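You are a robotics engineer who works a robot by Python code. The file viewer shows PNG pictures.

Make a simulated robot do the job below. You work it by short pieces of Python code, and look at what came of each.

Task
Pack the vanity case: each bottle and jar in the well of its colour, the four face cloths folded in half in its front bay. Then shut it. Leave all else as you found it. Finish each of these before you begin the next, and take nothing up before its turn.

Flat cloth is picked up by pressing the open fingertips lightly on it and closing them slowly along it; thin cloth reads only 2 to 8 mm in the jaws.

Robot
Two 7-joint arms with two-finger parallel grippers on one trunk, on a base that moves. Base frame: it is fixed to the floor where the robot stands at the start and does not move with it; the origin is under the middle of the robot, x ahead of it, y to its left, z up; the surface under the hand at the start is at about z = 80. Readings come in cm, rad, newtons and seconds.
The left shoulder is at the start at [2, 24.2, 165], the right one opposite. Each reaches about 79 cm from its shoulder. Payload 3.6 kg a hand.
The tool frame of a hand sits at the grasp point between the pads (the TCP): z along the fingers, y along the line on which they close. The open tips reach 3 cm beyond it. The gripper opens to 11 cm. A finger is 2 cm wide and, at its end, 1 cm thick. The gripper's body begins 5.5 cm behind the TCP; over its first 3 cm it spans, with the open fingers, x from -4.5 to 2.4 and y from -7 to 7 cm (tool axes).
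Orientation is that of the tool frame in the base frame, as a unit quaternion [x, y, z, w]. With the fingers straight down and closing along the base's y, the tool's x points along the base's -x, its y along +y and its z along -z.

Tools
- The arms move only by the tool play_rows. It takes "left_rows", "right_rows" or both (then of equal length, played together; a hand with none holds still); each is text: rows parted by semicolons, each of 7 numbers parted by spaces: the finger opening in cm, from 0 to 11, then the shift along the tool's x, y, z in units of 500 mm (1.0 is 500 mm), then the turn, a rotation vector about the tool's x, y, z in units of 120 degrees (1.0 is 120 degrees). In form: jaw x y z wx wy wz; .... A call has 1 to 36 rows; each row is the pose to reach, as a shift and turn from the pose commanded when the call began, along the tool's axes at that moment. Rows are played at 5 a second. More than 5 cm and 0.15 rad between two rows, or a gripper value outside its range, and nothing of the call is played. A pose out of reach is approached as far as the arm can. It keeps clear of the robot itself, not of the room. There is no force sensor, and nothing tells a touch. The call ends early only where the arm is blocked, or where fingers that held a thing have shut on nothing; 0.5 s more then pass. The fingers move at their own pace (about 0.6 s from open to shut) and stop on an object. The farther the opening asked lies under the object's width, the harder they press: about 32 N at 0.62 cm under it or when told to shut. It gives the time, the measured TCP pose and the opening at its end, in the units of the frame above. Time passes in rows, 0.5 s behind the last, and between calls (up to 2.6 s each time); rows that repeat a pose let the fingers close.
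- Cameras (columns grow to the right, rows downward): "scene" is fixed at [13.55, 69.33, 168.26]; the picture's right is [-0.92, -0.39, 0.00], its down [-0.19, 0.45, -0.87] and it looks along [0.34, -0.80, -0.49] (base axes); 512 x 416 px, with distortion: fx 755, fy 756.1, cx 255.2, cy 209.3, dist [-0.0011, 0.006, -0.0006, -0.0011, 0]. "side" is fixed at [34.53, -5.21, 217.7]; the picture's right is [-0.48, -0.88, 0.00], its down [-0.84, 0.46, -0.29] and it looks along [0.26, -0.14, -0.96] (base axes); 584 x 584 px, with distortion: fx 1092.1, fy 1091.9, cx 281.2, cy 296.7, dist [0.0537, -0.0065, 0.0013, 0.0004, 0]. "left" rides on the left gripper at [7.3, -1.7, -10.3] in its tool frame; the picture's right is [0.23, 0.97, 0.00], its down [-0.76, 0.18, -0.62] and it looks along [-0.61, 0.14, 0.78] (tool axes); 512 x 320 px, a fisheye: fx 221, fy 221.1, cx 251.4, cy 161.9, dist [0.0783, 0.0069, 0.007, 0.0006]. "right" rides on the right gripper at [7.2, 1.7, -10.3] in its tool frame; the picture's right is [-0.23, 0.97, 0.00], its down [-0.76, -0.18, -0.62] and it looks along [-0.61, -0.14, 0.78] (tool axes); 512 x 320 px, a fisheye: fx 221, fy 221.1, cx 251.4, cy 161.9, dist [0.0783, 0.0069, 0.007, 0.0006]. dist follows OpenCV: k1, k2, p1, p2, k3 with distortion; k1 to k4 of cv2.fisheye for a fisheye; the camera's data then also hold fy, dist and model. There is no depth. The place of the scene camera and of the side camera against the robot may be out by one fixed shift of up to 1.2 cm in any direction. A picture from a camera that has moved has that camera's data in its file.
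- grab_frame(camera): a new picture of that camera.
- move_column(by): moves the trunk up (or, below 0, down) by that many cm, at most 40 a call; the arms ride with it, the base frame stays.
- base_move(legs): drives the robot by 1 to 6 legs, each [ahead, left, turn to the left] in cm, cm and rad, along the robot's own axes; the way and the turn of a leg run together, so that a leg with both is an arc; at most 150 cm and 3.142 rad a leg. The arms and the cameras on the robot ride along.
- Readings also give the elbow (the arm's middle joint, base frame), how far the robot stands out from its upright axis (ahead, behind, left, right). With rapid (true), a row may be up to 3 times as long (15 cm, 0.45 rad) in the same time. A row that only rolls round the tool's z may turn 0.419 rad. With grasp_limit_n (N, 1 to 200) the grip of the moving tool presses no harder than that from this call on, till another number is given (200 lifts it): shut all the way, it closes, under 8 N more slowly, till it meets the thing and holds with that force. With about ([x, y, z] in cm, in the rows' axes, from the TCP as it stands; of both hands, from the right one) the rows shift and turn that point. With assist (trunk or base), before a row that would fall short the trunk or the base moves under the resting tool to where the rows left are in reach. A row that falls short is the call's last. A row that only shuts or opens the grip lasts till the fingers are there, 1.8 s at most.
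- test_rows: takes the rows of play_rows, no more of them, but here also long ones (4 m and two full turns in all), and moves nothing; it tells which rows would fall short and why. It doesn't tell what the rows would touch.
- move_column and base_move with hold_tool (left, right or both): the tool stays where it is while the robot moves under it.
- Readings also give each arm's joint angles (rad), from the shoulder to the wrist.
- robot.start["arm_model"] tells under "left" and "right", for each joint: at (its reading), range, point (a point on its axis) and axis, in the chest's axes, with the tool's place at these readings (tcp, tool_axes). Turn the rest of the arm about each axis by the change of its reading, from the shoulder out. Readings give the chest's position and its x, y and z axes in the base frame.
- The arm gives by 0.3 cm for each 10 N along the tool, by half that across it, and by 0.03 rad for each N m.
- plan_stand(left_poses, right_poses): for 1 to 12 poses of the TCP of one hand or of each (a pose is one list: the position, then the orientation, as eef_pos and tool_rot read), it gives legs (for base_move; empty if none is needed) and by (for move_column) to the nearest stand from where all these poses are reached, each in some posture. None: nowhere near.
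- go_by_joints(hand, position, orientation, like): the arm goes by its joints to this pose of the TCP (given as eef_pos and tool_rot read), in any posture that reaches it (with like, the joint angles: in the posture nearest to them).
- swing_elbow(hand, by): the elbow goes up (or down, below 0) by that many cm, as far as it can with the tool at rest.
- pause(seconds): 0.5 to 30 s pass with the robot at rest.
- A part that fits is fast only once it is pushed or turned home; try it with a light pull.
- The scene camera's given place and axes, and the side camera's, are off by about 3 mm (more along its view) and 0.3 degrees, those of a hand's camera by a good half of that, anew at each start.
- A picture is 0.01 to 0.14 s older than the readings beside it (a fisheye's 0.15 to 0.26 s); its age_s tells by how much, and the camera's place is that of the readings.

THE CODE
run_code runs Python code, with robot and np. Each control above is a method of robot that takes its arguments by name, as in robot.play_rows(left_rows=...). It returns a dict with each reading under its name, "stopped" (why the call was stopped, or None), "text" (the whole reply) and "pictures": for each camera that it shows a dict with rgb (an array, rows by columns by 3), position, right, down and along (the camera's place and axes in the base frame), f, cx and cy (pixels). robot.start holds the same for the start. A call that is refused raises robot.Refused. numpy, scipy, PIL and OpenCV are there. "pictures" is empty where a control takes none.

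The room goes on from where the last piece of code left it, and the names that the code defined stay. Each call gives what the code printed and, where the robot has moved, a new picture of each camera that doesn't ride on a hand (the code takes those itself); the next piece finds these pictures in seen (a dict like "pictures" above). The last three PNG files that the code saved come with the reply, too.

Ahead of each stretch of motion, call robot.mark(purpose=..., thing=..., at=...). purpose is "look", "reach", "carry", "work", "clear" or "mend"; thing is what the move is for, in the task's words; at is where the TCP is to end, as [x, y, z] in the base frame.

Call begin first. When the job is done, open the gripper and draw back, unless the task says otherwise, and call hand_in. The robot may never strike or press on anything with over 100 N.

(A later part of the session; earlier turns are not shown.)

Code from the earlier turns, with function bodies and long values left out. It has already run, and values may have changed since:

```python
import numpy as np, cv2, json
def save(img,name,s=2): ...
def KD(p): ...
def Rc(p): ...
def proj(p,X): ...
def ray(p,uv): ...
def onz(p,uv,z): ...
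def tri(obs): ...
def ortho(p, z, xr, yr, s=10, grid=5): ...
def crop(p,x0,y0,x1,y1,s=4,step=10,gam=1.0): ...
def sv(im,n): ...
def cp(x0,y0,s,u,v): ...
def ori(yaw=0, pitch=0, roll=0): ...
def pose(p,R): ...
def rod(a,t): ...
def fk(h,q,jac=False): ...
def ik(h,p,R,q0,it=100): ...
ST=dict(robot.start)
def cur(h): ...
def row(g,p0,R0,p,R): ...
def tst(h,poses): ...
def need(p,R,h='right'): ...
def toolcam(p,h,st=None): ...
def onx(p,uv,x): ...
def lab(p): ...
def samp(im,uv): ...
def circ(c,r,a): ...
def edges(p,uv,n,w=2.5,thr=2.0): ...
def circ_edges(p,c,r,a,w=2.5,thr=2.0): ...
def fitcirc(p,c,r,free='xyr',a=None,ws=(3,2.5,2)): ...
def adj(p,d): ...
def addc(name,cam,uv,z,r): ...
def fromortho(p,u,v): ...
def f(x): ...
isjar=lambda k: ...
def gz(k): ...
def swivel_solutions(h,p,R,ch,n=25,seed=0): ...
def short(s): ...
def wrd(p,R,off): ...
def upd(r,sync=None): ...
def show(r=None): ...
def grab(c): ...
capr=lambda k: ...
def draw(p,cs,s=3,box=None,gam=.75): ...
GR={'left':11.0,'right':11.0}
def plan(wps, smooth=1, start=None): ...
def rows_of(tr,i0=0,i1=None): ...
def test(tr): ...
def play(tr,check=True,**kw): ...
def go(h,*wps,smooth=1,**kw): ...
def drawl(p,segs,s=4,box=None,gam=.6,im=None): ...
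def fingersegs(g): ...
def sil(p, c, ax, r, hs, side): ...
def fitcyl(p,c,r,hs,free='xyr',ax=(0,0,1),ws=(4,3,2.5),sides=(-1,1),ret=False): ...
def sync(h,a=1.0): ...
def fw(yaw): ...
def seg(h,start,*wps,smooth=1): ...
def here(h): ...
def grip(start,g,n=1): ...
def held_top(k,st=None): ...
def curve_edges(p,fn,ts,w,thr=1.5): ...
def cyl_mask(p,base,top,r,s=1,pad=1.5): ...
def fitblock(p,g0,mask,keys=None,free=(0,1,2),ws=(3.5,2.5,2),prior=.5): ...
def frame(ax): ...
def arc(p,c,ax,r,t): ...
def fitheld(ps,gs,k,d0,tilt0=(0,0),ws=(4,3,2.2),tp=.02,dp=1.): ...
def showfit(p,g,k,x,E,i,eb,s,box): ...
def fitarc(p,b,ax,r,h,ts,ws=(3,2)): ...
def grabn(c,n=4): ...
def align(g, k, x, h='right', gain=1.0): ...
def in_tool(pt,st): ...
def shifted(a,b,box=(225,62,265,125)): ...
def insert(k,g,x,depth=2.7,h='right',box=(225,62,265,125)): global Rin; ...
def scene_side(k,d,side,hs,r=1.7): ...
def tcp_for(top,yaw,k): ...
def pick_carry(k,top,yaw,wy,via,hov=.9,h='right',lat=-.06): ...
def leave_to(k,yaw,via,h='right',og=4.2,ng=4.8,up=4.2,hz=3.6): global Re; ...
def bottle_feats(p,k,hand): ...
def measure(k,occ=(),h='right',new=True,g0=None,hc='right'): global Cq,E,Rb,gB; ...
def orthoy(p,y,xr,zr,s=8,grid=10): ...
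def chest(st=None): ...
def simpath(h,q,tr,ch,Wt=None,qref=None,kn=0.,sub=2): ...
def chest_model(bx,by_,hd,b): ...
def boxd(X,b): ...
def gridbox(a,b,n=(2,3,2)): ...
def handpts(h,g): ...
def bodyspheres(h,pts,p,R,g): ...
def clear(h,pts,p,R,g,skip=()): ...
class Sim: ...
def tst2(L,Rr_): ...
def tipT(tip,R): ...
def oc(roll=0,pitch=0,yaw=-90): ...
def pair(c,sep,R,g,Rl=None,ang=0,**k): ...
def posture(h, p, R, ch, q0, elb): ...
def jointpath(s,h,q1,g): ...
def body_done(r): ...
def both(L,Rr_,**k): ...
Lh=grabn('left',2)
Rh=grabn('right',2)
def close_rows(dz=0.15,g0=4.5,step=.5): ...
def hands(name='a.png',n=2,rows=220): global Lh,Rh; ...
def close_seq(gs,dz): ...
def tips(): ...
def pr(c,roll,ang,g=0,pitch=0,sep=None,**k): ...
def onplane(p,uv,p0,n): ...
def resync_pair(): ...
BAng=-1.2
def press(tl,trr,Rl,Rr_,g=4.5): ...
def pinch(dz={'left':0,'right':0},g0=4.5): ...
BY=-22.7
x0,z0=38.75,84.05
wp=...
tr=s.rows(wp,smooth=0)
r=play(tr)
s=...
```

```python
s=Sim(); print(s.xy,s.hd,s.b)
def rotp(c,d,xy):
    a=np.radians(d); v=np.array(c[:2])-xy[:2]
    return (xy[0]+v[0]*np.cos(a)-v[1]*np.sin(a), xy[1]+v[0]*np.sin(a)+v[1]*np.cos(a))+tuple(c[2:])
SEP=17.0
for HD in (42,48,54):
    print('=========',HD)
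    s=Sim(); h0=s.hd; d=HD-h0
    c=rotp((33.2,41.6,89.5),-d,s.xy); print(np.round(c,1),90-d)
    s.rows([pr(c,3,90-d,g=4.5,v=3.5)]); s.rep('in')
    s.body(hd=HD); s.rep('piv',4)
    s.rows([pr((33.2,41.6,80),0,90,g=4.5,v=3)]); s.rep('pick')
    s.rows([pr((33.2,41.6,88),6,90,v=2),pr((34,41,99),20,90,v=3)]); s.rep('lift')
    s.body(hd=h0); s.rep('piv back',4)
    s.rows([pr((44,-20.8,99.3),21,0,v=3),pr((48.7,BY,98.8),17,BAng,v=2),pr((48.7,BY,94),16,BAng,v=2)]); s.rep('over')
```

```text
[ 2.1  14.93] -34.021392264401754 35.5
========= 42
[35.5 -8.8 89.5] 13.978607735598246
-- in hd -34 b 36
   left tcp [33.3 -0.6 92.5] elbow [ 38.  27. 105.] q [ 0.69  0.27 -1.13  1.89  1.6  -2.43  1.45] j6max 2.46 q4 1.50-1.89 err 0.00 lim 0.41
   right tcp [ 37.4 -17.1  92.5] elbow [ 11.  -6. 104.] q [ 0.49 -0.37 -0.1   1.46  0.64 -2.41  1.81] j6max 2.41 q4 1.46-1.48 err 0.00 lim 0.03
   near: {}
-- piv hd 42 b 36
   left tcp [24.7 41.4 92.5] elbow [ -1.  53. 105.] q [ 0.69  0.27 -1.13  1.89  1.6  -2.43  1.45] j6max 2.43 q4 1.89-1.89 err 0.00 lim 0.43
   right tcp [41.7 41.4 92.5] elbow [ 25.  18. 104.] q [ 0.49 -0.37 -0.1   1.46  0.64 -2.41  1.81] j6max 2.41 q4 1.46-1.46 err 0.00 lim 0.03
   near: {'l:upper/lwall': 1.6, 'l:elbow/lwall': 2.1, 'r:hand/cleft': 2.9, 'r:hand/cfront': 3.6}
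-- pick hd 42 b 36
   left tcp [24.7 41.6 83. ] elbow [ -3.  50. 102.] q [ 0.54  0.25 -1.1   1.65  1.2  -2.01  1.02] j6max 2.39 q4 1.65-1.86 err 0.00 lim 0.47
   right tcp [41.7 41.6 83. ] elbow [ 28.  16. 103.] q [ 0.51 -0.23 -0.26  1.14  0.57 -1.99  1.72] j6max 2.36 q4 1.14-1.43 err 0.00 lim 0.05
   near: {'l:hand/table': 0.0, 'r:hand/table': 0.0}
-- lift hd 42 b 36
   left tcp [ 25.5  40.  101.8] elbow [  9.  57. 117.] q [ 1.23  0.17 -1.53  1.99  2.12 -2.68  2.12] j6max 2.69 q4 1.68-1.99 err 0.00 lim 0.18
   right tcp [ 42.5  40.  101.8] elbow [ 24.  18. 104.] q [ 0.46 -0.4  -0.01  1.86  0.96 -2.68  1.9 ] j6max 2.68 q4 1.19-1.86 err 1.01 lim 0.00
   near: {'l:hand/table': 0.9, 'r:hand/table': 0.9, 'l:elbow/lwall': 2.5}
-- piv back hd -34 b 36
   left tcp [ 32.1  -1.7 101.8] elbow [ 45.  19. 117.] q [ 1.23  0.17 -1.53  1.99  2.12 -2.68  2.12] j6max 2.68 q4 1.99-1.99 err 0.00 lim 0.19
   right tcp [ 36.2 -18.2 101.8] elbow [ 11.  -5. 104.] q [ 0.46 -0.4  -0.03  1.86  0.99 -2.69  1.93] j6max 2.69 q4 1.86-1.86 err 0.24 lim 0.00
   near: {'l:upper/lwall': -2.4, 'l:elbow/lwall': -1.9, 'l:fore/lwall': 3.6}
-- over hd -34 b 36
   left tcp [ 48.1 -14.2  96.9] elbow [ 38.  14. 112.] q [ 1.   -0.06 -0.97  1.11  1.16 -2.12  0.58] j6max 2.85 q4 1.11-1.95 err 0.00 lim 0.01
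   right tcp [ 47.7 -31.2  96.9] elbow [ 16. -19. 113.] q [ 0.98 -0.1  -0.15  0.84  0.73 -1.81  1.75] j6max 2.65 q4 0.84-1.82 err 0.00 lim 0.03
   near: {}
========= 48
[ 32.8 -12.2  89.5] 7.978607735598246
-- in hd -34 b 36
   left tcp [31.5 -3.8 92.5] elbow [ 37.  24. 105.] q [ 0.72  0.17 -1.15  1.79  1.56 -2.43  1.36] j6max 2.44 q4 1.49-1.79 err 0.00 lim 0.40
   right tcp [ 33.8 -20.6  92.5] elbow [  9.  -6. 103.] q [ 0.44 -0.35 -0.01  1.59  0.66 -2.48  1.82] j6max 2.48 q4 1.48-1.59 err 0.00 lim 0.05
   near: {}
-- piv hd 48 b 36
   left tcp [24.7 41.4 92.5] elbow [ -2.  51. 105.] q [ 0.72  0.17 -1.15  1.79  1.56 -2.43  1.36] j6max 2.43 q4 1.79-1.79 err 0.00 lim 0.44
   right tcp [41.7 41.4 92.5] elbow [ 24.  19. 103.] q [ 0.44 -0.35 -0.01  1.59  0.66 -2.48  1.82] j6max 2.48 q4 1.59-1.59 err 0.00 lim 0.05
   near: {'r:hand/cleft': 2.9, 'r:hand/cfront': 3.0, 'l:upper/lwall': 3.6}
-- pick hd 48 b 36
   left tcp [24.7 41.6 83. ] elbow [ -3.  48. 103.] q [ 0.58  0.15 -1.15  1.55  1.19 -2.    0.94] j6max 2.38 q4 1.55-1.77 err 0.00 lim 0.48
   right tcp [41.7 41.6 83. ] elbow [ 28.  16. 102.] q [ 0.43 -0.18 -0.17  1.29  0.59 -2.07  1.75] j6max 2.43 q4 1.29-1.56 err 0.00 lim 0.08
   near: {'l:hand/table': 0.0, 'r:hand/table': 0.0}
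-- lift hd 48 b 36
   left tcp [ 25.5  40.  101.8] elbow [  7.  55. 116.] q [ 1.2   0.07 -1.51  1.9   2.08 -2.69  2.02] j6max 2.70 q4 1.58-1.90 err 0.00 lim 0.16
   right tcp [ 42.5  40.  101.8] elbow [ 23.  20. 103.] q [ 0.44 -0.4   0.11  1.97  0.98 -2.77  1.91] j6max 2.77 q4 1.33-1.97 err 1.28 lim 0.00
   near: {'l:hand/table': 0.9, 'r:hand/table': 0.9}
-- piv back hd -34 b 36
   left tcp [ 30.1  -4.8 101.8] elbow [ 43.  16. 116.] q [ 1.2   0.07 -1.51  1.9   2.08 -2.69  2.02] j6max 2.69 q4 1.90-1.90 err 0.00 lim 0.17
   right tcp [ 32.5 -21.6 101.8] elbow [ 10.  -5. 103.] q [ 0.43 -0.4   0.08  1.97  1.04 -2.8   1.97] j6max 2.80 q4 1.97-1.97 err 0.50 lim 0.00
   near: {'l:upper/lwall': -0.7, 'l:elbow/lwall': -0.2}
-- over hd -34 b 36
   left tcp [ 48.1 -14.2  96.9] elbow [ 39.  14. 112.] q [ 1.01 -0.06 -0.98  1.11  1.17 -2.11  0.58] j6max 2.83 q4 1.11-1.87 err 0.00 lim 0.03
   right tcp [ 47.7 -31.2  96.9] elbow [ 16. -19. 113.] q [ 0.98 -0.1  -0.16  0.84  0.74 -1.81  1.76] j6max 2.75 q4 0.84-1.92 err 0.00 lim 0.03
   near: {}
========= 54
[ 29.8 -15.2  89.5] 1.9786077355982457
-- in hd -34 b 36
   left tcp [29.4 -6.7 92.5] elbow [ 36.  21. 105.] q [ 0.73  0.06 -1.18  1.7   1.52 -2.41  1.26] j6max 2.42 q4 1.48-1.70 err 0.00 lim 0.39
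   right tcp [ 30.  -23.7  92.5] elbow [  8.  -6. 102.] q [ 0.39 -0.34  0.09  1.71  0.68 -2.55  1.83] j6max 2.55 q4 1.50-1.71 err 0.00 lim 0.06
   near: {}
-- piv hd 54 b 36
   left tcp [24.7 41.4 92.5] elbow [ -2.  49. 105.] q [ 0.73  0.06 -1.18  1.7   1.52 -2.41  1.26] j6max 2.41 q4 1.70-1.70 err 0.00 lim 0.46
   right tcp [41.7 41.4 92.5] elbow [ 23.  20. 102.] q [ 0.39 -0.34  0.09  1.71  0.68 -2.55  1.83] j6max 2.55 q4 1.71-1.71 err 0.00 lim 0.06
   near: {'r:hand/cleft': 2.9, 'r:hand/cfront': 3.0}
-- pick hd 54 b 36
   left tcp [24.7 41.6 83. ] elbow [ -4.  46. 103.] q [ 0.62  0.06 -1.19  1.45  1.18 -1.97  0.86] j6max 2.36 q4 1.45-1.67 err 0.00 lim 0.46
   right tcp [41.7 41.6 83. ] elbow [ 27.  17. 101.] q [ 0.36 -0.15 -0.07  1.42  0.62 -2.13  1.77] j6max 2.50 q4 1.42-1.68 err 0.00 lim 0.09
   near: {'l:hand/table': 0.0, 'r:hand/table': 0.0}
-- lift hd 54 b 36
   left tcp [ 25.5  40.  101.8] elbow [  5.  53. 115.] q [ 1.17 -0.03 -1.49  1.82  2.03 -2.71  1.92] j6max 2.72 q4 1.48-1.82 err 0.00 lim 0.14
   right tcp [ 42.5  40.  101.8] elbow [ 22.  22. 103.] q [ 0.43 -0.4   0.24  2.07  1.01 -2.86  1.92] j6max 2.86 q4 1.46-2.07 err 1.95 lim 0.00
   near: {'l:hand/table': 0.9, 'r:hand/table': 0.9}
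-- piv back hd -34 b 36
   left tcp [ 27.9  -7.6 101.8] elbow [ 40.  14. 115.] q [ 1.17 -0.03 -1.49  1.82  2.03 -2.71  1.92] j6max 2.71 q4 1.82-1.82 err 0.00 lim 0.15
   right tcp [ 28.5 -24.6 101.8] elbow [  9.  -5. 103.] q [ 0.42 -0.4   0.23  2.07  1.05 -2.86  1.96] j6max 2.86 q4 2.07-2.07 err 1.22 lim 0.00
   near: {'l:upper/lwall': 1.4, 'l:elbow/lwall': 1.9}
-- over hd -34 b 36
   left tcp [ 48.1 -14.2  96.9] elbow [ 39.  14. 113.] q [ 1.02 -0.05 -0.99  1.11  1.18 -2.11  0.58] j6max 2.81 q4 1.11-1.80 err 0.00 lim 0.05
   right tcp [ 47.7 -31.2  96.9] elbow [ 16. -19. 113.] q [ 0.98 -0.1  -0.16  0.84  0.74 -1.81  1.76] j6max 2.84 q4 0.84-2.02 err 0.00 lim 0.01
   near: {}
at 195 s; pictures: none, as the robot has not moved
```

```python
def trial(XY,HD,HB,b=35.5,cl=(34,43,98.8),lean=22,verbose=True):
    s=Sim(); h0=s.hd; d=HD-h0; xy0=s.xy.copy(); XY=np.array(XY,float)
    c=rotp((33.2-XY[0]+xy0[0],41.6-XY[1]+xy0[1],90),-d,xy0); print('=====',XY,HD,HB,b,np.round(c,1),90-d)
    s.rows([pr(c,3,90-d,g=4.5,v=3.5)]); s.rep('in')
    s.body(hd=HD,xy=XY,b=b); s.rep('piv',4)
    s.rows([pr((33.2,41.6,80),0,90,g=4.5,v=3)]); s.rep('pick')
    s.rows([pr((33.2,41.6,88),8,90,v=2),pr(cl,lean,90,v=3)]); s.rep('lift')
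    s.body(hd=HB); s.rep('piv back',4)
    s.rows([pr((48.7,BY,98.8),17,BAng,v=2),pr((48.7,BY,94),16,BAng,v=2)]); s.rep('over')
    s.rows([pr((44.8,BY,90),12,BAng,v=1.7),pr((38.75,BY,84.9),14,BAng,v=1.0)]); s.rep('lay')
trial((1.5,6),54,-30,33)
trial((1.5,3),56,-28,33)
```

```text
===== [1.5 6. ] 54 -30 33 [ 38.8 -15.5  90. ] 1.9786077355982457
-- in hd -34 b 36
   left tcp [38.3 -7.  93. ] elbow [ 39.  21. 107.] q [ 0.81  0.13 -1.05  1.56  1.5  -2.3   0.97] j6max 2.35 q4 1.47-1.56 err 0.00 lim 0.42
   right tcp [ 38.9 -24.   93. ] elbow [ 13. -11. 106.] q [ 0.65 -0.29  0.01  1.29  0.62 -2.32  1.88] j6max 2.32 q4 1.29-1.43 err 0.00 lim 0.11
   near: {}
-- piv hd 54 b 33
   left tcp [24.7 41.4 95.5] elbow [ -4.  42. 110.] q [ 0.8   0.13 -1.05  1.54  1.49 -2.29  0.95] j6max 2.30 q4 1.54-1.56 err 0.00 lim 0.53
   right tcp [41.7 41.4 95.5] elbow [ 28.  16. 109.] q [ 0.65 -0.28  0.    1.26  0.62 -2.3   1.88] j6max 2.32 q4 1.26-1.29 err 0.00 lim 0.11
   near: {'r:hand/jars': 2.9}
-- pick hd 54 b 33
   left tcp [24.7 41.6 83. ] elbow [ -4.  39. 108.] q [ 0.7   0.06 -1.09  1.16  1.13 -1.76  0.51] j6max 2.24 q4 1.16-1.51 err 0.00 lim 0.46
   right tcp [41.7 41.6 83. ] elbow [ 32.  16. 110.] q [ 0.73 -0.16 -0.2   0.71  0.52 -1.68  1.71] j6max 2.25 q4 0.71-1.22 err 0.00 lim 0.14
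   near: {'l:hand/table': 0.0, 'r:hand/table': 0.0}
-- lift hd 54 b 33
   left tcp [ 25.5  41.9 101.6] elbow [ -1.  42. 111.] q [ 0.86  0.06 -1.12  1.67  1.57 -2.74  1.36] j6max 2.74 q4 1.20-1.67 err 0.00 lim 0.13
   right tcp [ 42.5  41.9 101.6] elbow [ 27.  14. 107.] q [ 0.56 -0.27  0.03  1.61  0.75 -2.25  1.79] j6max 2.25 q4 0.81-1.61 err 0.00 lim 0.13
   near: {'l:hand/table': 0.9, 'r:hand/table': 0.9}
-- piv back hd -30 b 33
   left tcp [ 39.7 -14.1 101.6] elbow [ 37.  13. 111.] q [ 0.86  0.06 -1.12  1.67  1.57 -2.74  1.36] j6max 2.74 q4 1.67-1.67 err 0.00 lim 0.13
   right tcp [ 41.5 -31.  101.6] elbow [ 12. -18. 107.] q [ 0.56 -0.27  0.03  1.61  0.75 -2.25  1.79] j6max 2.25 q4 1.61-1.61 err 0.00 lim 0.13
   near: {'r:wrist/rwall': 3.0, 'r:hand/rwall': 3.8, 'r:fore/rwall': 3.9}
-- over hd -30 b 33
   left tcp [ 48.1 -14.2  96.9] elbow [ 38.  14. 112.] q [ 0.87  0.13 -1.01  1.4   1.21 -2.15  0.59] j6max 2.69 q4 1.40-1.66 err 0.00 lim 0.17
   right tcp [ 47.7 -31.2  96.9] elbow [ 15. -22. 111.] q [ 0.76 -0.22 -0.08  1.1   0.58 -1.9   1.87] j6max 2.23 q4 1.10-1.57 err 0.00 lim 0.13
   near: {}
-- lay hd -30 b 33
   left tcp [ 38.2 -14.2  87.8] elbow [ 34.  15. 107.] q [ 0.68  0.07 -1.16  1.41  1.01 -1.99  0.68] j6max 2.14 q4 1.39-1.41 err 0.00 lim 0.47
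   right tcp [ 37.8 -31.2  87.8] elbow [  7. -20. 104.] q [ 0.41 -0.13 -0.1   1.39  0.59 -1.85  1.78] j6max 1.93 q4 1.11-1.39 err 0.00 lim 0.18
   near: {'r:hand/cfront': 1.3, 'l:hand/cfront': 1.5}
===== [1.5 3. ] 56 -28 33 [ 40.7 -16.8  90. ] -0.021392264401754346
-- in hd -34 b 36
   left tcp [40.5 -8.3 93. ] elbow [ 39.  20. 108.] q [ 0.84  0.11 -1.03  1.46  1.46 -2.24  0.83] j6max 2.33 q4 1.45-1.46 err 0.00 lim 0.42
   right tcp [ 40.5 -25.3  93. ] elbow [ 14. -12. 107.] q [ 0.73 -0.26 -0.    1.17  0.61 -2.24  1.89] j6max 2.27 q4 1.17-1.40 err 0.00 lim 0.14
   near: {}
-- piv hd 56 b 33
   left tcp [24.7 41.4 95.5] elbow [ -4.  39. 111.] q [ 0.84  0.1  -1.03  1.43  1.45 -2.22  0.81] j6max 2.24 q4 1.43-1.46 err 0.00 lim 0.50
   right tcp [41.7 41.4 95.5] elbow [ 29.  15. 110.] q [ 0.73 -0.26 -0.01  1.13  0.61 -2.22  1.89] j6max 2.24 q4 1.13-1.16 err 0.00 lim 0.14
   near: {'r:hand/jars': 2.6, 'r:hand/bottles': 3.1}
-- pick hd 56 b 33
   left tcp [24.7 41.6 83. ] elbow [ -3.  36. 109.] q [ 0.75  0.02 -1.08  1.02  1.14 -1.7   0.39] j6max 2.18 q4 1.02-1.40 err 0.00 lim 0.42
   right tcp [41.7 41.6 83. ] elbow [ 33.  17. 114.] q [ 0.9  -0.17 -0.22  0.41  0.49 -1.5   1.67] j6max 2.16 q4 0.41-1.09 err 0.00 lim 0.16
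   near: {'l:hand/table': 0.0, 'r:hand/table': 0.0}
-- lift hd 56 b 33
   left tcp [ 25.5  41.9 101.6] elbow [ -2.  39. 112.] q [ 0.88  0.05 -1.08  1.59  1.42 -2.59  1.13] j6max 2.59 q4 1.07-1.59 err 0.00 lim 0.27
   right tcp [ 42.5  41.9 101.6] elbow [ 28.  12. 108.] q [ 0.62 -0.25  0.03  1.51  0.73 -2.18  1.8 ] j6max 2.18 q4 0.58-1.51 err 0.00 lim 0.16
   near: {'l:hand/table': 0.9, 'r:hand/table': 0.9}
-- piv back hd -28 b 33
   left tcp [ 42.7 -16.8 101.6] elbow [ 37.  10. 112.] q [ 0.88  0.05 -1.08  1.59  1.42 -2.59  1.13] j6max 2.59 q4 1.59-1.59 err 0.00 lim 0.27
   right tcp [ 44.4 -33.7 101.6] elbow [ 14. -22. 108.] q [ 0.62 -0.25  0.03  1.51  0.73 -2.18  1.8 ] j6max 2.18 q4 1.51-1.51 err 0.00 lim 0.16
   near: {'r:wrist/rwall': 0.3, 'r:hand/rwall': 1.1, 'r:fore/rwall': 1.2, 'r:ring/rwall': 2.2}
-- over hd -28 b 33
   left tcp [ 48.1 -14.2  96.9] elbow [ 38.  14. 111.] q [ 0.84  0.17 -1.01  1.49  1.23 -2.18  0.6 ] j6max 2.56 q4 1.49-1.60 err 0.00 lim 0.31
   right tcp [ 47.7 -31.2  96.9] elbow [ 15. -23. 109.] q [ 0.69 -0.25 -0.08  1.21  0.56 -1.96  1.93] j6max 2.17 q4 1.21-1.49 err 0.00 lim 0.10
   near: {'r:wrist/rwall': 0.9, 'r:hand/rwall': 1.6, 'r:fore/rwall': 1.8}
-- lay hd -28 b 33
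   left tcp [ 38.2 -14.2  87.8] elbow [ 33.  15. 107.] q [ 0.65  0.12 -1.17  1.5   1.02 -2.02  0.68] j6max 2.17 q4 1.48-1.51 err 0.00 lim 0.53
   right tcp [ 37.8 -31.2  87.8] elbow [  6. -21. 103.] q [ 0.34 -0.15 -0.11  1.47  0.56 -1.88  1.84] j6max 1.98 q4 1.22-1.47 err 0.00 lim 0.15
   near: {'r:hand/cfront': 1.3, 'l:hand/cfront': 1.5}
at 195 s; pictures: none, as the robot has not moved
```

```python
def trial(XY,HD,HB,up=6,cl=(35,44,93),lean=18):
    s=Sim(); h0=s.hd; d=HD-h0; xy0=s.xy.copy(); XY=np.array(XY,float)
    c=rotp((33.2-XY[0]+xy0[0],41.6-XY[1]+xy0[1],93),-d,xy0); print('=====',XY,HD,HB,np.round(c,1),90-d)
    s.rows([pr(c,3,90-d,g=4.5,v=3.5)]); s.rep('in')
    s.body(hd=HD,xy=XY); s.rep('piv',4)
    s.rows([pr((33.2,41.6,80),0,90,g=4.5,v=3)]); s.rep('pick')
    s.rows([pr((33.2,41.6,87),6,90,v=2),pr(cl,lean,90,v=3)]); s.rep('lift')
    s.body(b=s.b-up)
    s.body(hd=HB); s.rep('piv back',4)
    s.rows([pr((48.7,BY,98.8),17,BAng,v=2),pr((48.7,BY,94),16,BAng,v=2)]); s.rep('over')
    s.rows([pr((44.8,BY,90),12,BAng,v=1.7),pr((38.75,BY,84.9),14,BAng,v=1.0)]); s.rep('lay')
trial((1.5,6),52,-27)
# straight pivot from the present pose, no preparatory rows
s=Sim(); s.body(hd=48,xy=np.array([1.5,4.])); s.rep('direct',5)
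```

```text
===== [1.5 6. ] 52 -27 [ 39.8 -14.2  93. ] 3.9786077355982457
-- in hd -34 b 36
   left tcp [39.1 -5.8 96. ] elbow [ 40.  22. 108.] q [ 0.85  0.18 -1.04  1.65  1.65 -2.42  1.12] j6max 2.42 q4 1.50-1.65 err 0.00 lim 0.43
   right tcp [ 40.2 -22.7  96. ] elbow [ 15. -10. 107.] q [ 0.7  -0.35  0.03  1.3   0.63 -2.42  1.91] j6max 2.42 q4 1.30-1.43 err 0.00 lim 0.05
   near: {}
-- piv hd 52 b 36
   left tcp [24.7 41.4 96. ] elbow [ -3.  44. 108.] q [ 0.85  0.18 -1.04  1.65  1.65 -2.42  1.12] j6max 2.42 q4 1.65-1.65 err 0.00 lim 0.44
   right tcp [41.7 41.4 96. ] elbow [ 27.  17. 107.] q [ 0.7  -0.35  0.03  1.3   0.63 -2.42  1.91] j6max 2.42 q4 1.30-1.30 err 0.00 lim 0.05
   near: {}
-- pick hd 52 b 36
   left tcp [24.7 41.6 83. ] elbow [ -4.  40. 105.] q [ 0.68  0.12 -1.03  1.32  1.19 -1.91  0.63] j6max 2.38 q4 1.32-1.63 err 0.00 lim 0.48
   right tcp [41.7 41.6 83. ] elbow [ 31.  15. 107.] q [ 0.72 -0.19 -0.2   0.82  0.54 -1.81  1.75] j6max 2.37 q4 0.82-1.27 err 0.00 lim 0.07
   near: {'l:hand/table': 0.0, 'r:hand/table': 0.0}
-- lift hd 52 b 36
   left tcp [26.5 43.1 95.9] elbow [ -1.  42. 108.] q [ 0.83  0.09 -1.07  1.61  1.39 -2.51  1.14] j6max 2.51 q4 1.36-1.61 err 0.00 lim 0.35
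   right tcp [43.5 43.1 95.9] elbow [ 29.  14. 105.] q [ 0.63 -0.24 -0.04  1.41  0.7  -2.12  1.76] j6max 2.12 q4 0.89-1.41 err 0.00 lim 0.16
   near: {'l:hand/table': 0.9, 'r:hand/table': 0.9}
-- piv back hd -27 b 30
   left tcp [ 42.7 -11.5 101.9] elbow [ 36.  16. 114.] q [ 0.82  0.09 -1.07  1.56  1.37 -2.46  1.09] j6max 2.50 q4 1.56-1.60 err 0.00 lim 0.36
   right tcp [ 45.9 -28.2 101.9] elbow [ 14. -20. 112.] q [ 0.63 -0.22 -0.04  1.35  0.7  -2.08  1.75] j6max 2.11 q4 1.35-1.40 err 0.00 lim 0.17
   near: {}
-- over hd -27 b 30
   left tcp [ 48.1 -14.2  96.9] elbow [ 37.  14. 116.] q [ 0.89  0.06 -1.11  1.22  1.11 -1.92  0.46] j6max 2.40 q4 1.22-1.53 err 0.00 lim 0.46
   right tcp [ 47.7 -31.2  96.9] elbow [ 15. -22. 113.] q [ 0.71 -0.16 -0.08  1.06  0.56 -1.78  1.83] j6max 2.06 q4 1.06-1.33 err 0.00 lim 0.18
   near: {}
-- lay hd -27 b 30
   left tcp [ 38.2 -14.2  87.8] elbow [ 32.  14. 111.] q [ 0.71 -0.   -1.25  1.21  0.94 -1.77  0.56] j6max 1.92 q4 1.20-1.22 err 0.00 lim 0.40
   right tcp [ 37.8 -31.2  87.8] elbow [  6. -21. 107.] q [ 0.37 -0.07 -0.09  1.31  0.57 -1.7   1.74] j6max 1.80 q4 1.07-1.31 err 0.00 lim 0.25
   near: {'r:hand/cfront': 1.3, 'l:hand/cfront': 1.5}
-- direct hd 48 b 36
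   left tcp [33.4 36.3 96.4] elbow [  5.  39. 110.] q [ 0.92 -0.02 -1.12  1.44  1.4  -2.36  0.99] j6max 2.36 q4 1.44-1.44 err 0.00 lim 0.38
   right tcp [50.2 33.5 96.4] elbow [ 30.  10. 105.] q [ 0.64 -0.22  0.09  1.46  0.72 -2.28  1.81] j6max 2.28 q4 1.46-1.46 err 0.00 lim 0.18
   near: {'r:hand/bottles': 3.9, 'r:hand/jars': 4.9}
at 195 s; pictures: none, as the robot has not moved
```

```python
print({k:v for k,v in ST.items() if k not in ('pictures','text','arm_model')})
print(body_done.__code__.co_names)
def leg_to(XY,HD):
    s=Sim(); th=np.radians(HD-s.hd); h=np.radians(s.hd)
    d=np.array(XY,float)-s.xy; d=np.array([d[0]*np.cos(h)+d[1]*np.sin(h),-d[0]*np.sin(h)+d[1]*np.cos(h)])
    if abs(th)<1e-6: return [float(d[0]),float(d[1]),0.0]
    V=np.array([[np.sin(th)/th,-(1-np.cos(th))/th],[(1-np.cos(th))/th,np.sin(th)/th]])
    u=np.linalg.solve(V,d); return [float(u[0]),float(u[1]),float(th)]
print(leg_to((1.5,6),52))
```

```text
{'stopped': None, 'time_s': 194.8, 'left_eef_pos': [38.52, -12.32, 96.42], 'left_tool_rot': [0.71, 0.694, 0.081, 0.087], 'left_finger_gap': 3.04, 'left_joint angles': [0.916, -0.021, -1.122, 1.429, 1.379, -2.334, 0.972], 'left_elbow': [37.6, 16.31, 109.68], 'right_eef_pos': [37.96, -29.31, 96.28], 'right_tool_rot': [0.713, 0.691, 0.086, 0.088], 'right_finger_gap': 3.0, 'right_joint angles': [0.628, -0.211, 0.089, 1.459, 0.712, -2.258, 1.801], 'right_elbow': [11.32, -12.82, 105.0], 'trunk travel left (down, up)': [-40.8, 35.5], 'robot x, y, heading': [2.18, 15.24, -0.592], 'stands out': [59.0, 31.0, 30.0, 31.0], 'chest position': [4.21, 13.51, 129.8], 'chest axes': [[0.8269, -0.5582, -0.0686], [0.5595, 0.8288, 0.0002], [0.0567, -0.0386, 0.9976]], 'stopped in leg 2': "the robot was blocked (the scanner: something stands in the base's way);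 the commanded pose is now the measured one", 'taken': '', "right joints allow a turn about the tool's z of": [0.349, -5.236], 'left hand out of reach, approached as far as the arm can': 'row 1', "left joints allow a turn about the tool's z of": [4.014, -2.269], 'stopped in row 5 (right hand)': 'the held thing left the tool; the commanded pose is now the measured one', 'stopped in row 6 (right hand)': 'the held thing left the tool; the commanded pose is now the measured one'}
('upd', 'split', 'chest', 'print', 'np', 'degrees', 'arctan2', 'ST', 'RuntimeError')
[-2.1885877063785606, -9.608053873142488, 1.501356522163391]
at 195 s; pictures: none, as the robot has not moved
```

```python
robot.mark(purpose='reach',thing='pink face cloth',at=[33.2,41.6,83.0])
r=robot.base_move([leg_to((1.3,6.3),52)]); body_done(r)
print(ST['robot x, y, heading'],tips())
s=Sim(); tr=s.rows([pr((34,41.2,87),2,90,g=4.5,v=2.8),pr((33.2,41.6,82.3),0,90,g=4.5,v=1.8),pr((33.2,41.6,82.3),0,90,g=4.5,n=1)]); s.rep('hover')
print(test(tr))
```

```text
Traceback (most recent call last):
  File "code93", line 3, in <module>
    r=robot.base_move([leg_to((1.3,6.3),52)]); body_done(r)
TypeError: Robot.__getattr__.<locals>.call() takes 0 positional arguments but 1 was given
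at 195 s; pictures: none, as the robot has not moved
```

```python
robot.mark(purpose='reach',thing='pink face cloth',at=[33.2,41.6,83.0])
r=robot.base_move(legs=[leg_to((1.3,6.3),52)]); body_done(r)
print(ST['robot x, y, heading'],tips())
s=Sim(); tr=s.rows([pr((34,41.2,87),2,90,g=4.5,v=2.8),pr((33.2,41.6,82.3),0,90,g=4.5,v=1.8),pr((33.2,41.6,82.3),0,90,g=4.5,n=1)]); s.rep('hover')
print(test(tr))
```

```text
body: hd 52.5 b 35.5 chest [  2.95   8.37 129.76] xy [1.26, 6.27, 0.914] L [30.8, 41.08, 96.39] [2.31, 41.8, 109.78] 3.04 R [47.7, 39.47, 96.3] [29.7, 13.92, 105.11] 3.0 None []
[1.26, 6.27, 0.914] [array([30.87, 41.79, 93.48]), array([47.77, 40.19, 93.39])]
-- hover hd 53 b 36
   left tcp [24.7 41.6 85.3] elbow [ -4.  41. 105.] q [ 0.72  0.13 -1.06  1.38  1.27 -1.98  0.71] j6max 2.32 q4 1.38-1.49 err 0.00 lim 0.40
   right tcp [41.7 41.6 85.3] elbow [ 30.  15. 106.] q [ 0.68 -0.21 -0.14  0.97  0.56 -1.96  1.79] j6max 2.26 q4 0.97-1.43 err 0.00 lim 0.16
   near: {'l:hand/table': 2.3, 'r:hand/table': 2.3}
every row is in reach
at 199 s; pictures: scene, side
```

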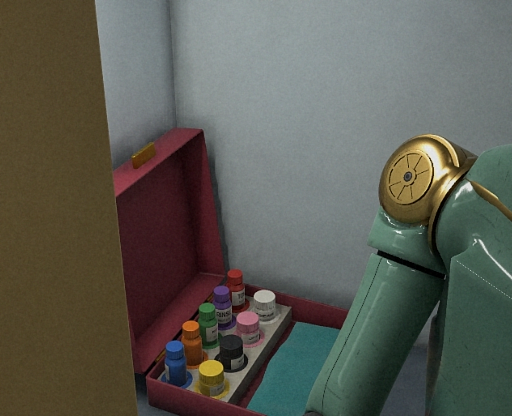

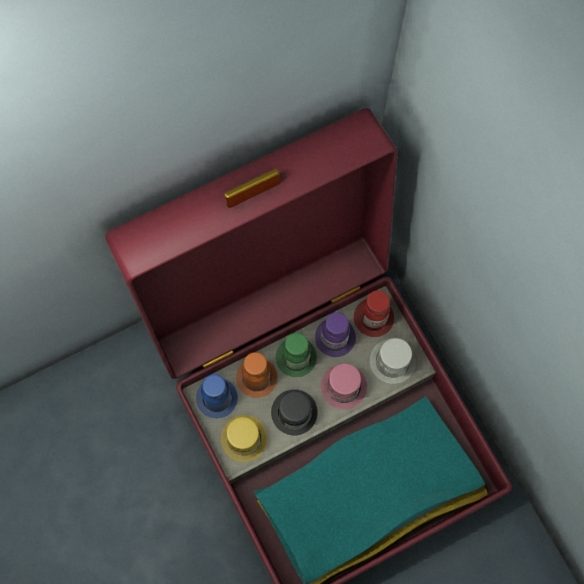

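```python
hands(rows=320)
a=ortho(Lh,80.4,(14,78),(22,60),s=12); b=ortho(Rh,80.4,(14,78),(22,60),s=12)
print(type(a),getattr(a,'shape',None))
sv(np.hstack([np.array(a),np.array(b)]),'b.png')
```

```text
<class 'numpy.ndarray'> (768, 456, 3)
at 199 s; pictures: a.png, b.png
```

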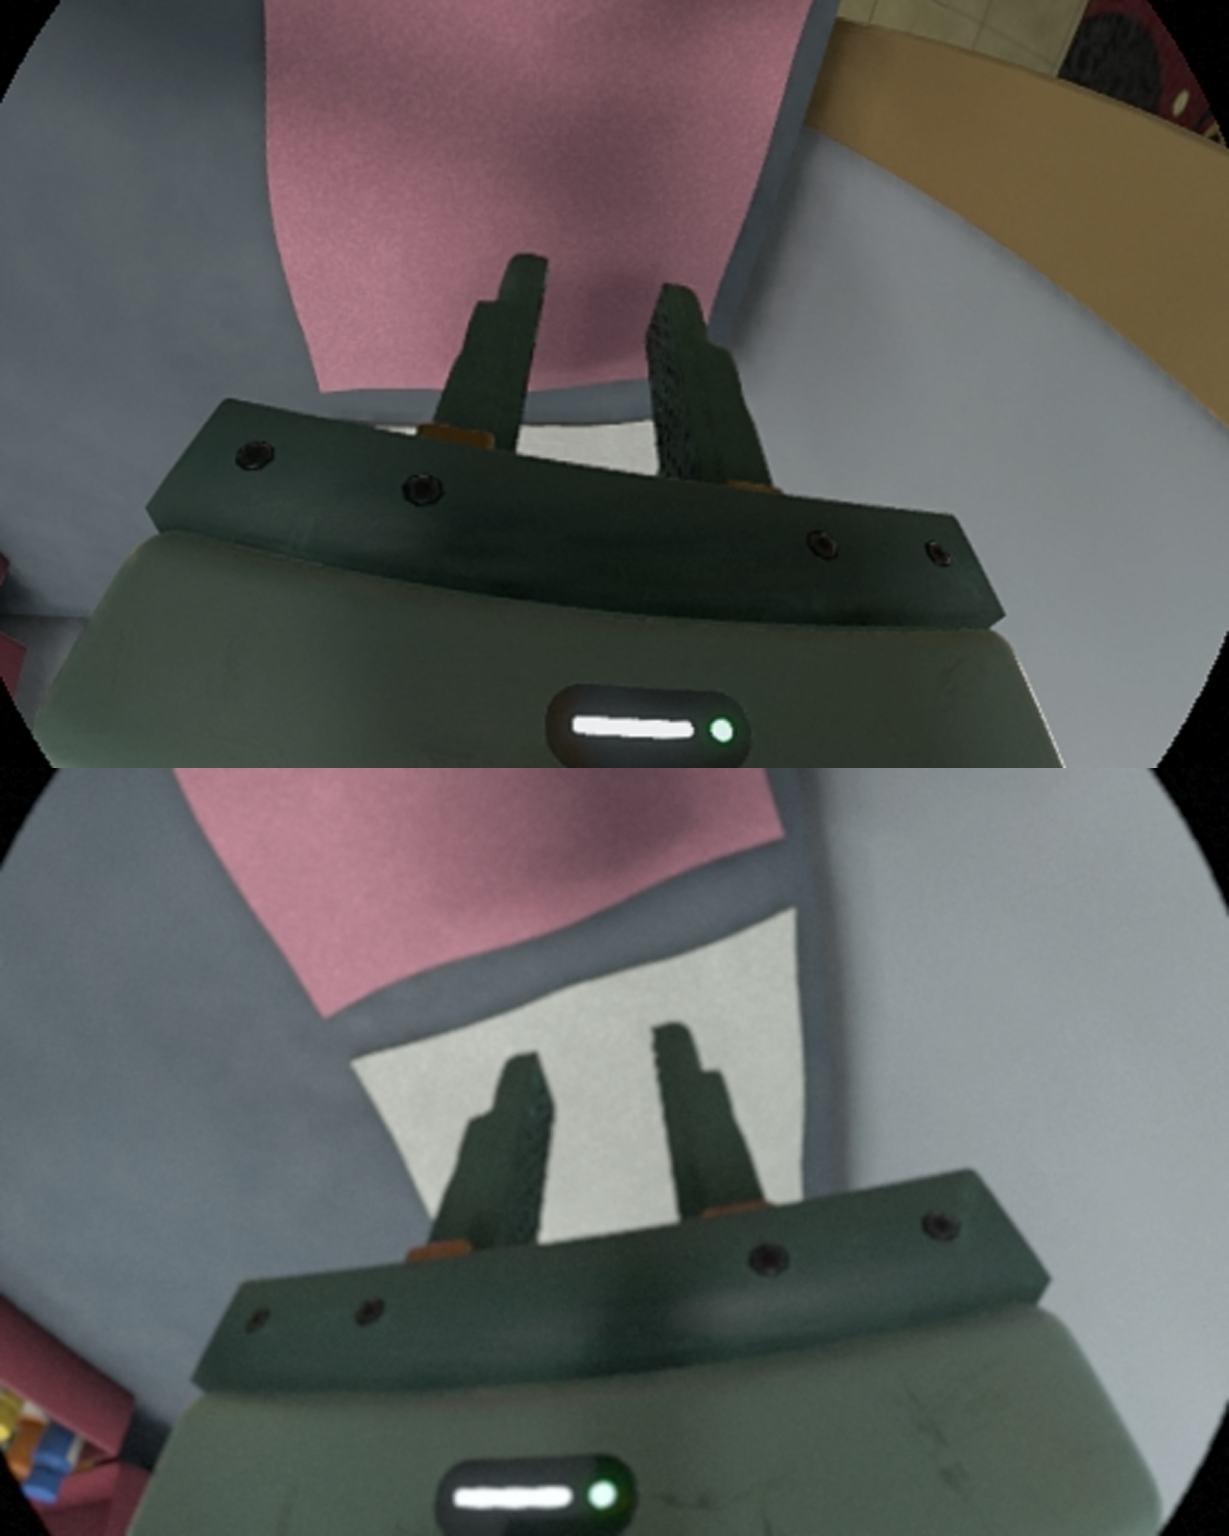

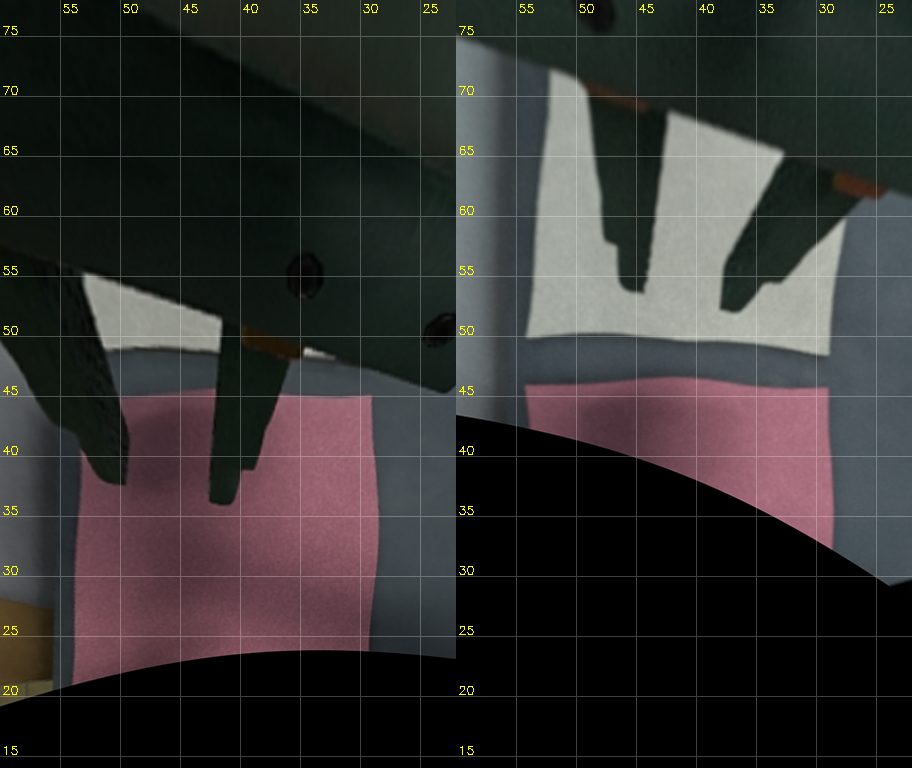

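```python
s=Sim(); tr=s.rows([pr((34.2,41.3,86.5),2,89.5,g=4.5,v=2.8),pr((33.4,41.5,82.0),0,89.5,g=4.5,v=1.8),pr((33.4,41.5,82.0),0,89.5,g=4.5,n=1)]); s.rep('hover')
r=play(tr)
hands()
a=ortho(Lh,80.4,(14,54),(24,58),s=16); b=ortho(Rh,80.4,(14,54),(24,58),s=16)
sv(np.hstack([np.array(a),np.array(b)]),'b.png'); print(tips())
```

```text
-- hover hd 53 b 36
   left tcp [24.9 41.6 85. ] elbow [ -4.  41. 105.] q [ 0.72  0.13 -1.07  1.37  1.26 -1.97  0.69] j6max 2.32 q4 1.37-1.47 err 0.00 lim 0.40
   right tcp [41.9 41.4 85. ] elbow [ 30.  15. 106.] q [ 0.68 -0.2  -0.14  0.96  0.55 -1.95  1.79] j6max 2.26 q4 0.96-1.43 err 0.00 lim 0.17
   near: {'l:hand/table': 2.0, 'r:hand/table': 2.0}
left rows 8 at [24.93 41.56 84.98] err [ 0.03 -0.01 -0.02] rot [ 0.23  0.23 -0.07] gap 4.45 elbow [-3.91, 41.38, 105.38] t 201.4
right rows 8 at [41.94 41.48 84.97] err [ 0.04  0.05 -0.03] rot [-0.11  0.12  0.04] gap 4.41 elbow [30.01, 15.19, 106.21] t 201.4
[array([24.9 , 41.57, 82.  ]), array([41.9 , 41.43, 82.  ])]
at 201 s; pictures: scene, side, a.png, b.png
```

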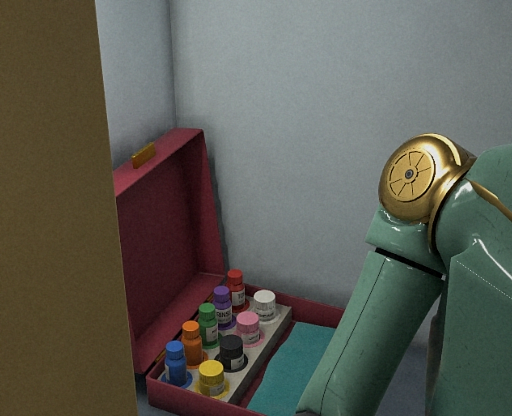

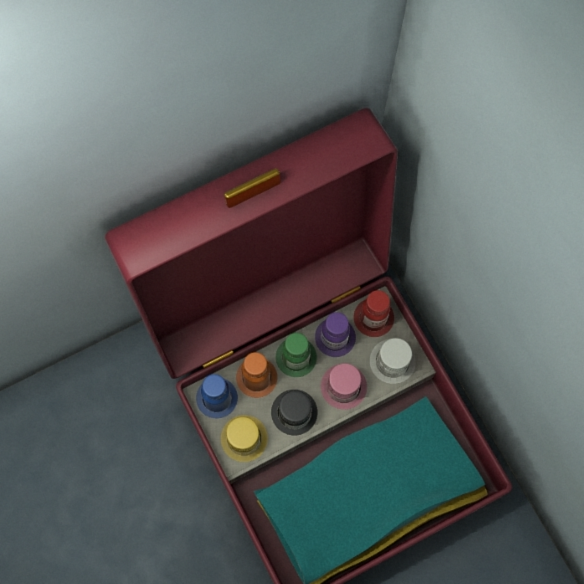

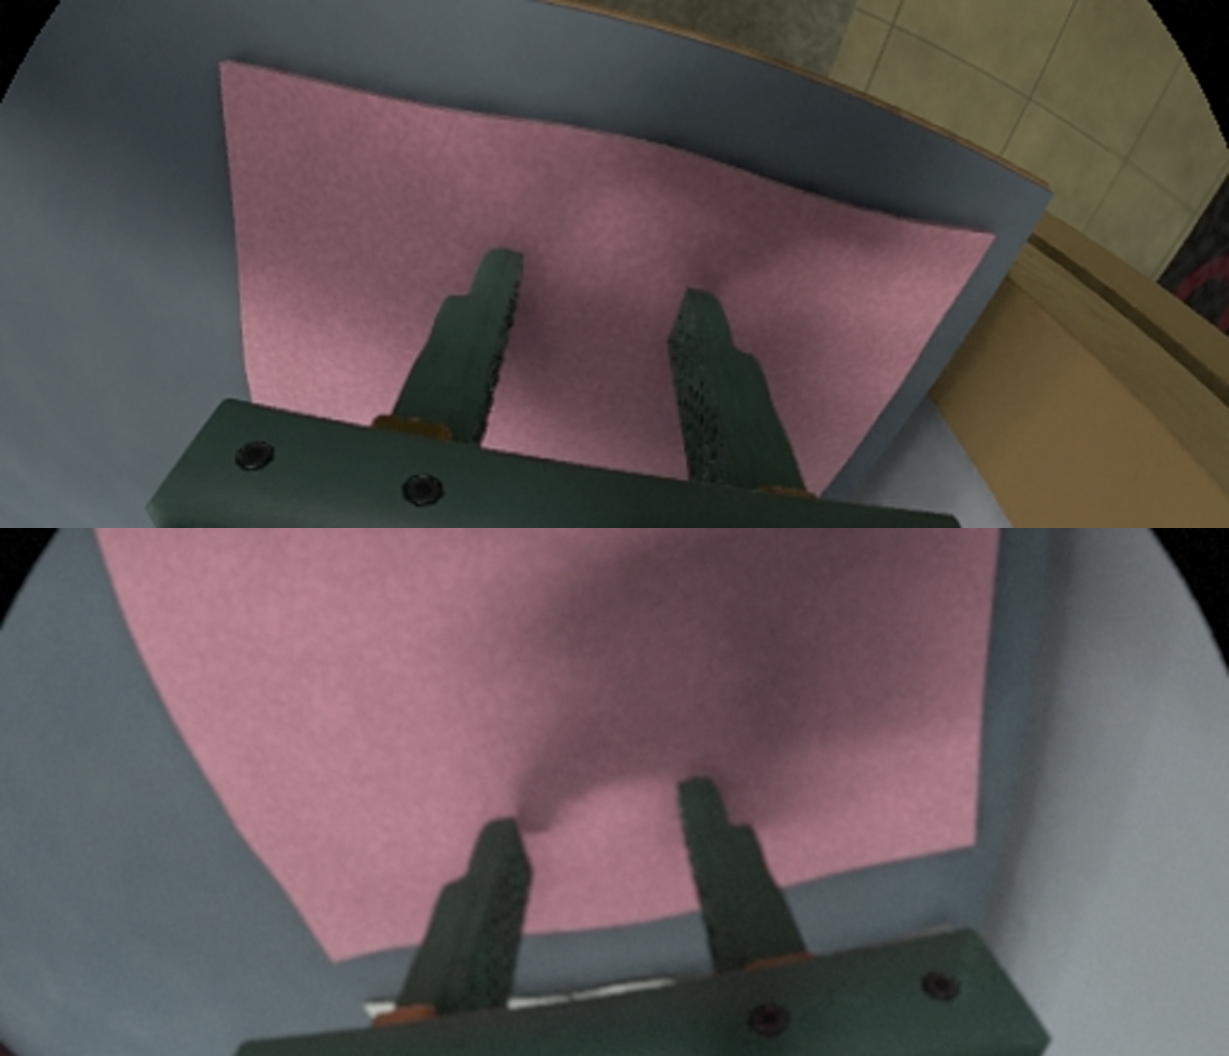

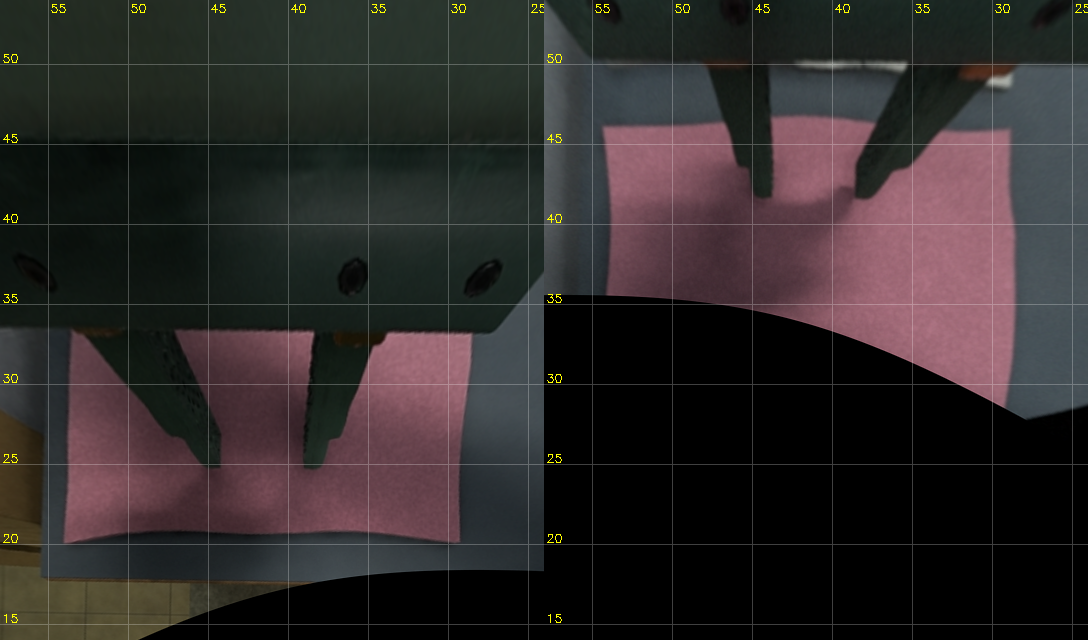

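```python
robot.mark(purpose='reach',thing='pink face cloth',at=[33.3,41.55,83.0])
R0=oc(0,0,-0.3)
d=press((24.8,41.6,79.95),(41.85,41.5,80.2),R0,R0); print(d)
```

```text
left rows 4 at [24.84 41.56 83.07] err [ 0.04 -0.04  0.12] rot [ 0.23  0.23 -0.27] gap 4.45 elbow [-3.8, 40.91, 105.09] t 202.5
right rows 4 at [41.83 41.57 83.41] err [-0.02  0.07  0.21] rot [-0.11  0.11 -0.16] gap 4.41 elbow [30.41, 15.4, 106.49] t 202.5
{'left': np.float64(0.13999999999998636), 'right': np.float64(0.23999999999999488)}
at 202 s; pictures: scene, side
```

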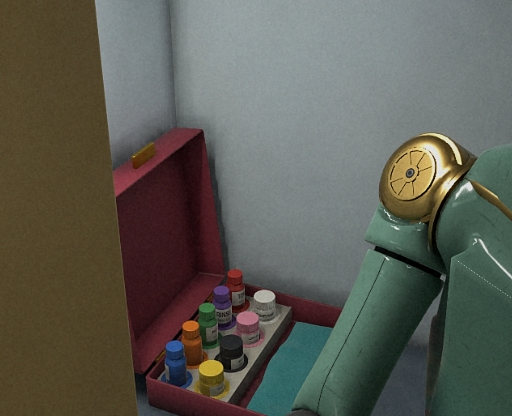

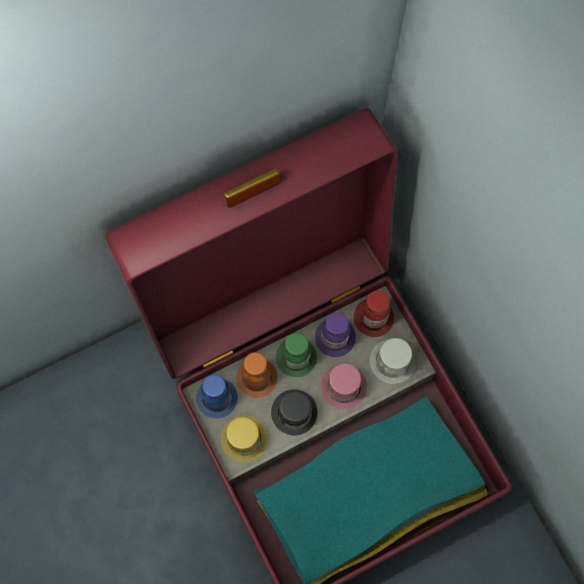

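```python
robot.mark(purpose='work',thing='pink face cloth: pinch its midline to fold it',at=[33.3,41.55,83.0])
pinch({h:max(0,.25-d[h]) for h in d})
hands(); print(tips())
```

```text
left rows 8 at [24.87 41.55 83.05] err [ 0.07 -0.05  0.25] rot [-0.11 -0.11  0.07] gap 0.8 elbow [-3.89, 40.9, 104.99] t 210.6
right rows 8 at [41.82 41.58 83.39] err [-0.03  0.08  0.24] rot [ 0.34 -0.   -0.16] gap 0.42 elbow [30.4, 15.2, 106.31] t 210.6
[array([24.8, 41.6, 79.8]), array([41.85, 41.5 , 80.15])]
at 211 s; pictures: scene, side, a.png
```

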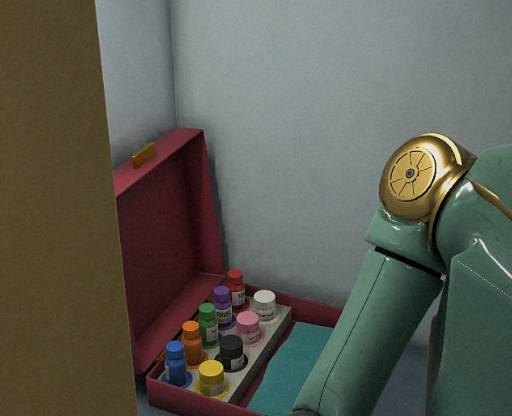

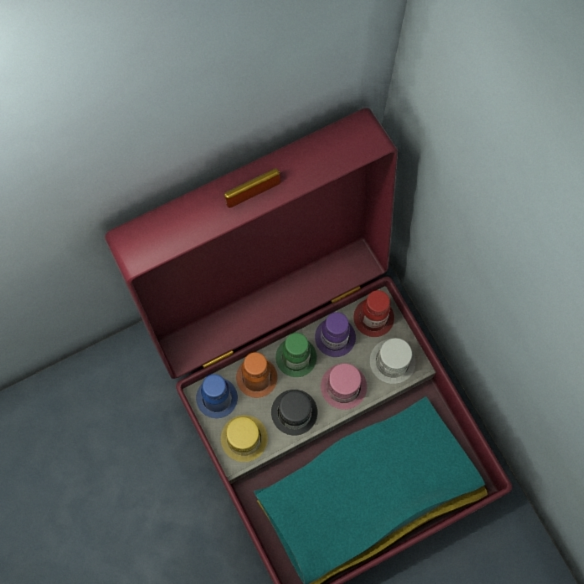

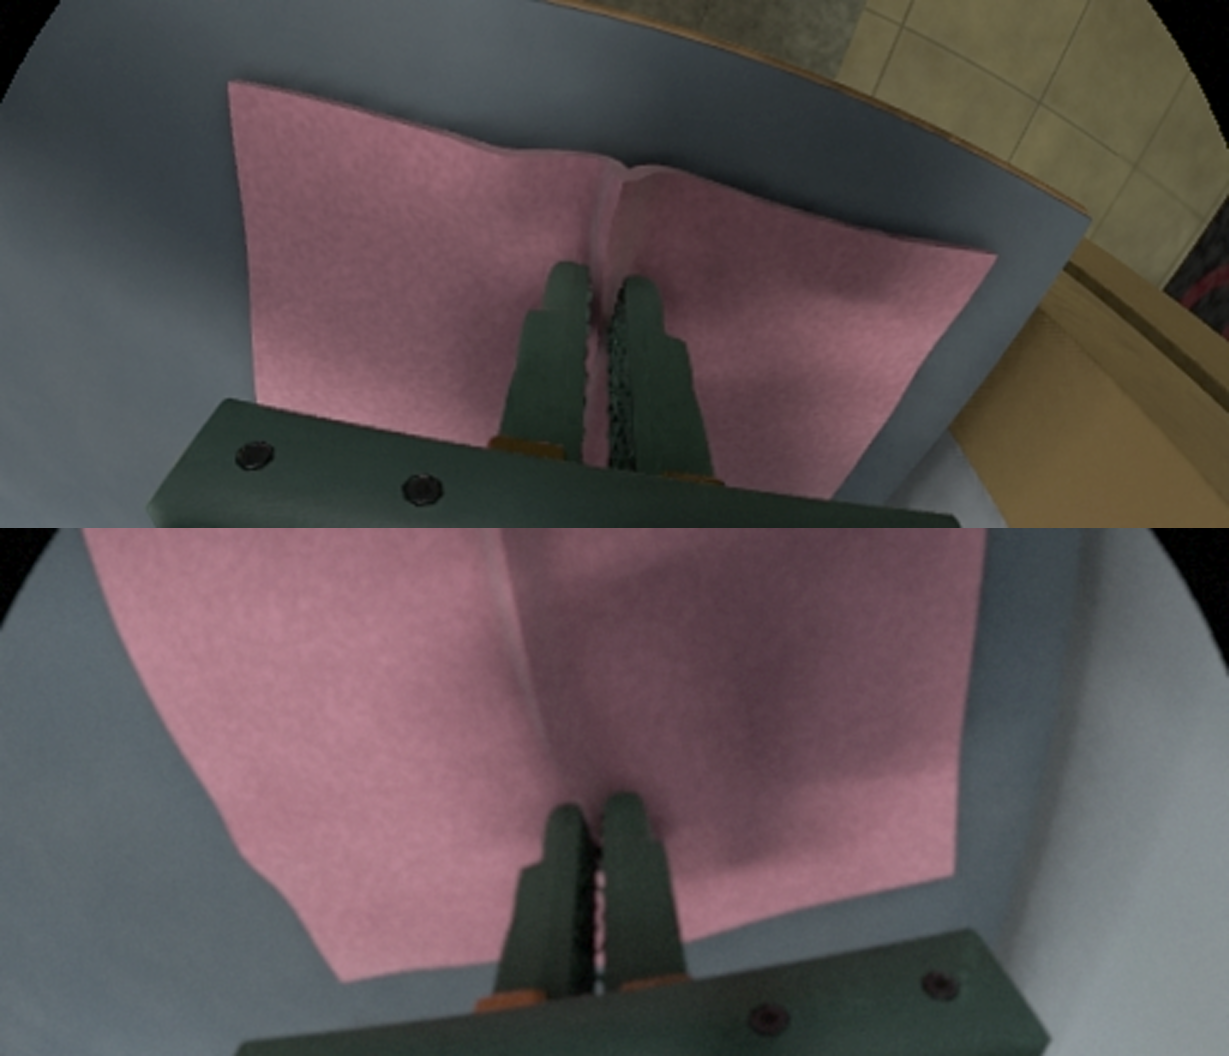

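```python
a=ortho(Lh,80.4,(14,54),(24,58),s=16); b=ortho(Rh,80.4,(14,54),(24,58),s=16)
sv(np.hstack([np.array(a),np.array(b)]),'b.png')
sv(crop(Lh,200,40,310,150,s=8),'a.png')
tl,trr=tips(); SEP=float(np.linalg.norm((tl-trr)[:2])); print(SEP,GR)
s=Sim()
tr=s.rows([pr((33.33,41.55,81.5),0,89.7,v=0.9),pr((33.4,41.6,86.5),5,89.7,v=1.6),pr((35,43.5,93),17,89.5,v=2)]); s.rep('lift'); print(test(tr))
```

```text
17.050293252610057 {'left': 0.0, 'right': 0.0}
-- lift hd 52 b 36
   left tcp [26.5 42.7 95.9] elbow [ -1.  43. 108.] q [ 0.87  0.1  -1.13  1.6   1.44 -2.46  1.15] j6max 2.46 q4 1.31-1.60 err 0.00 lim 0.40
   right tcp [43.5 42.5 95.9] elbow [ 28.  14. 105.] q [ 0.61 -0.27  0.02  1.44  0.67 -2.16  1.75] j6max 2.16 q4 0.89-1.44 err 0.00 lim 0.13
   near: {'l:hand/table': 0.2, 'r:hand/table': 0.5}
every row is in reach
at 211 s; pictures: scene, side, b.png, a.png
```

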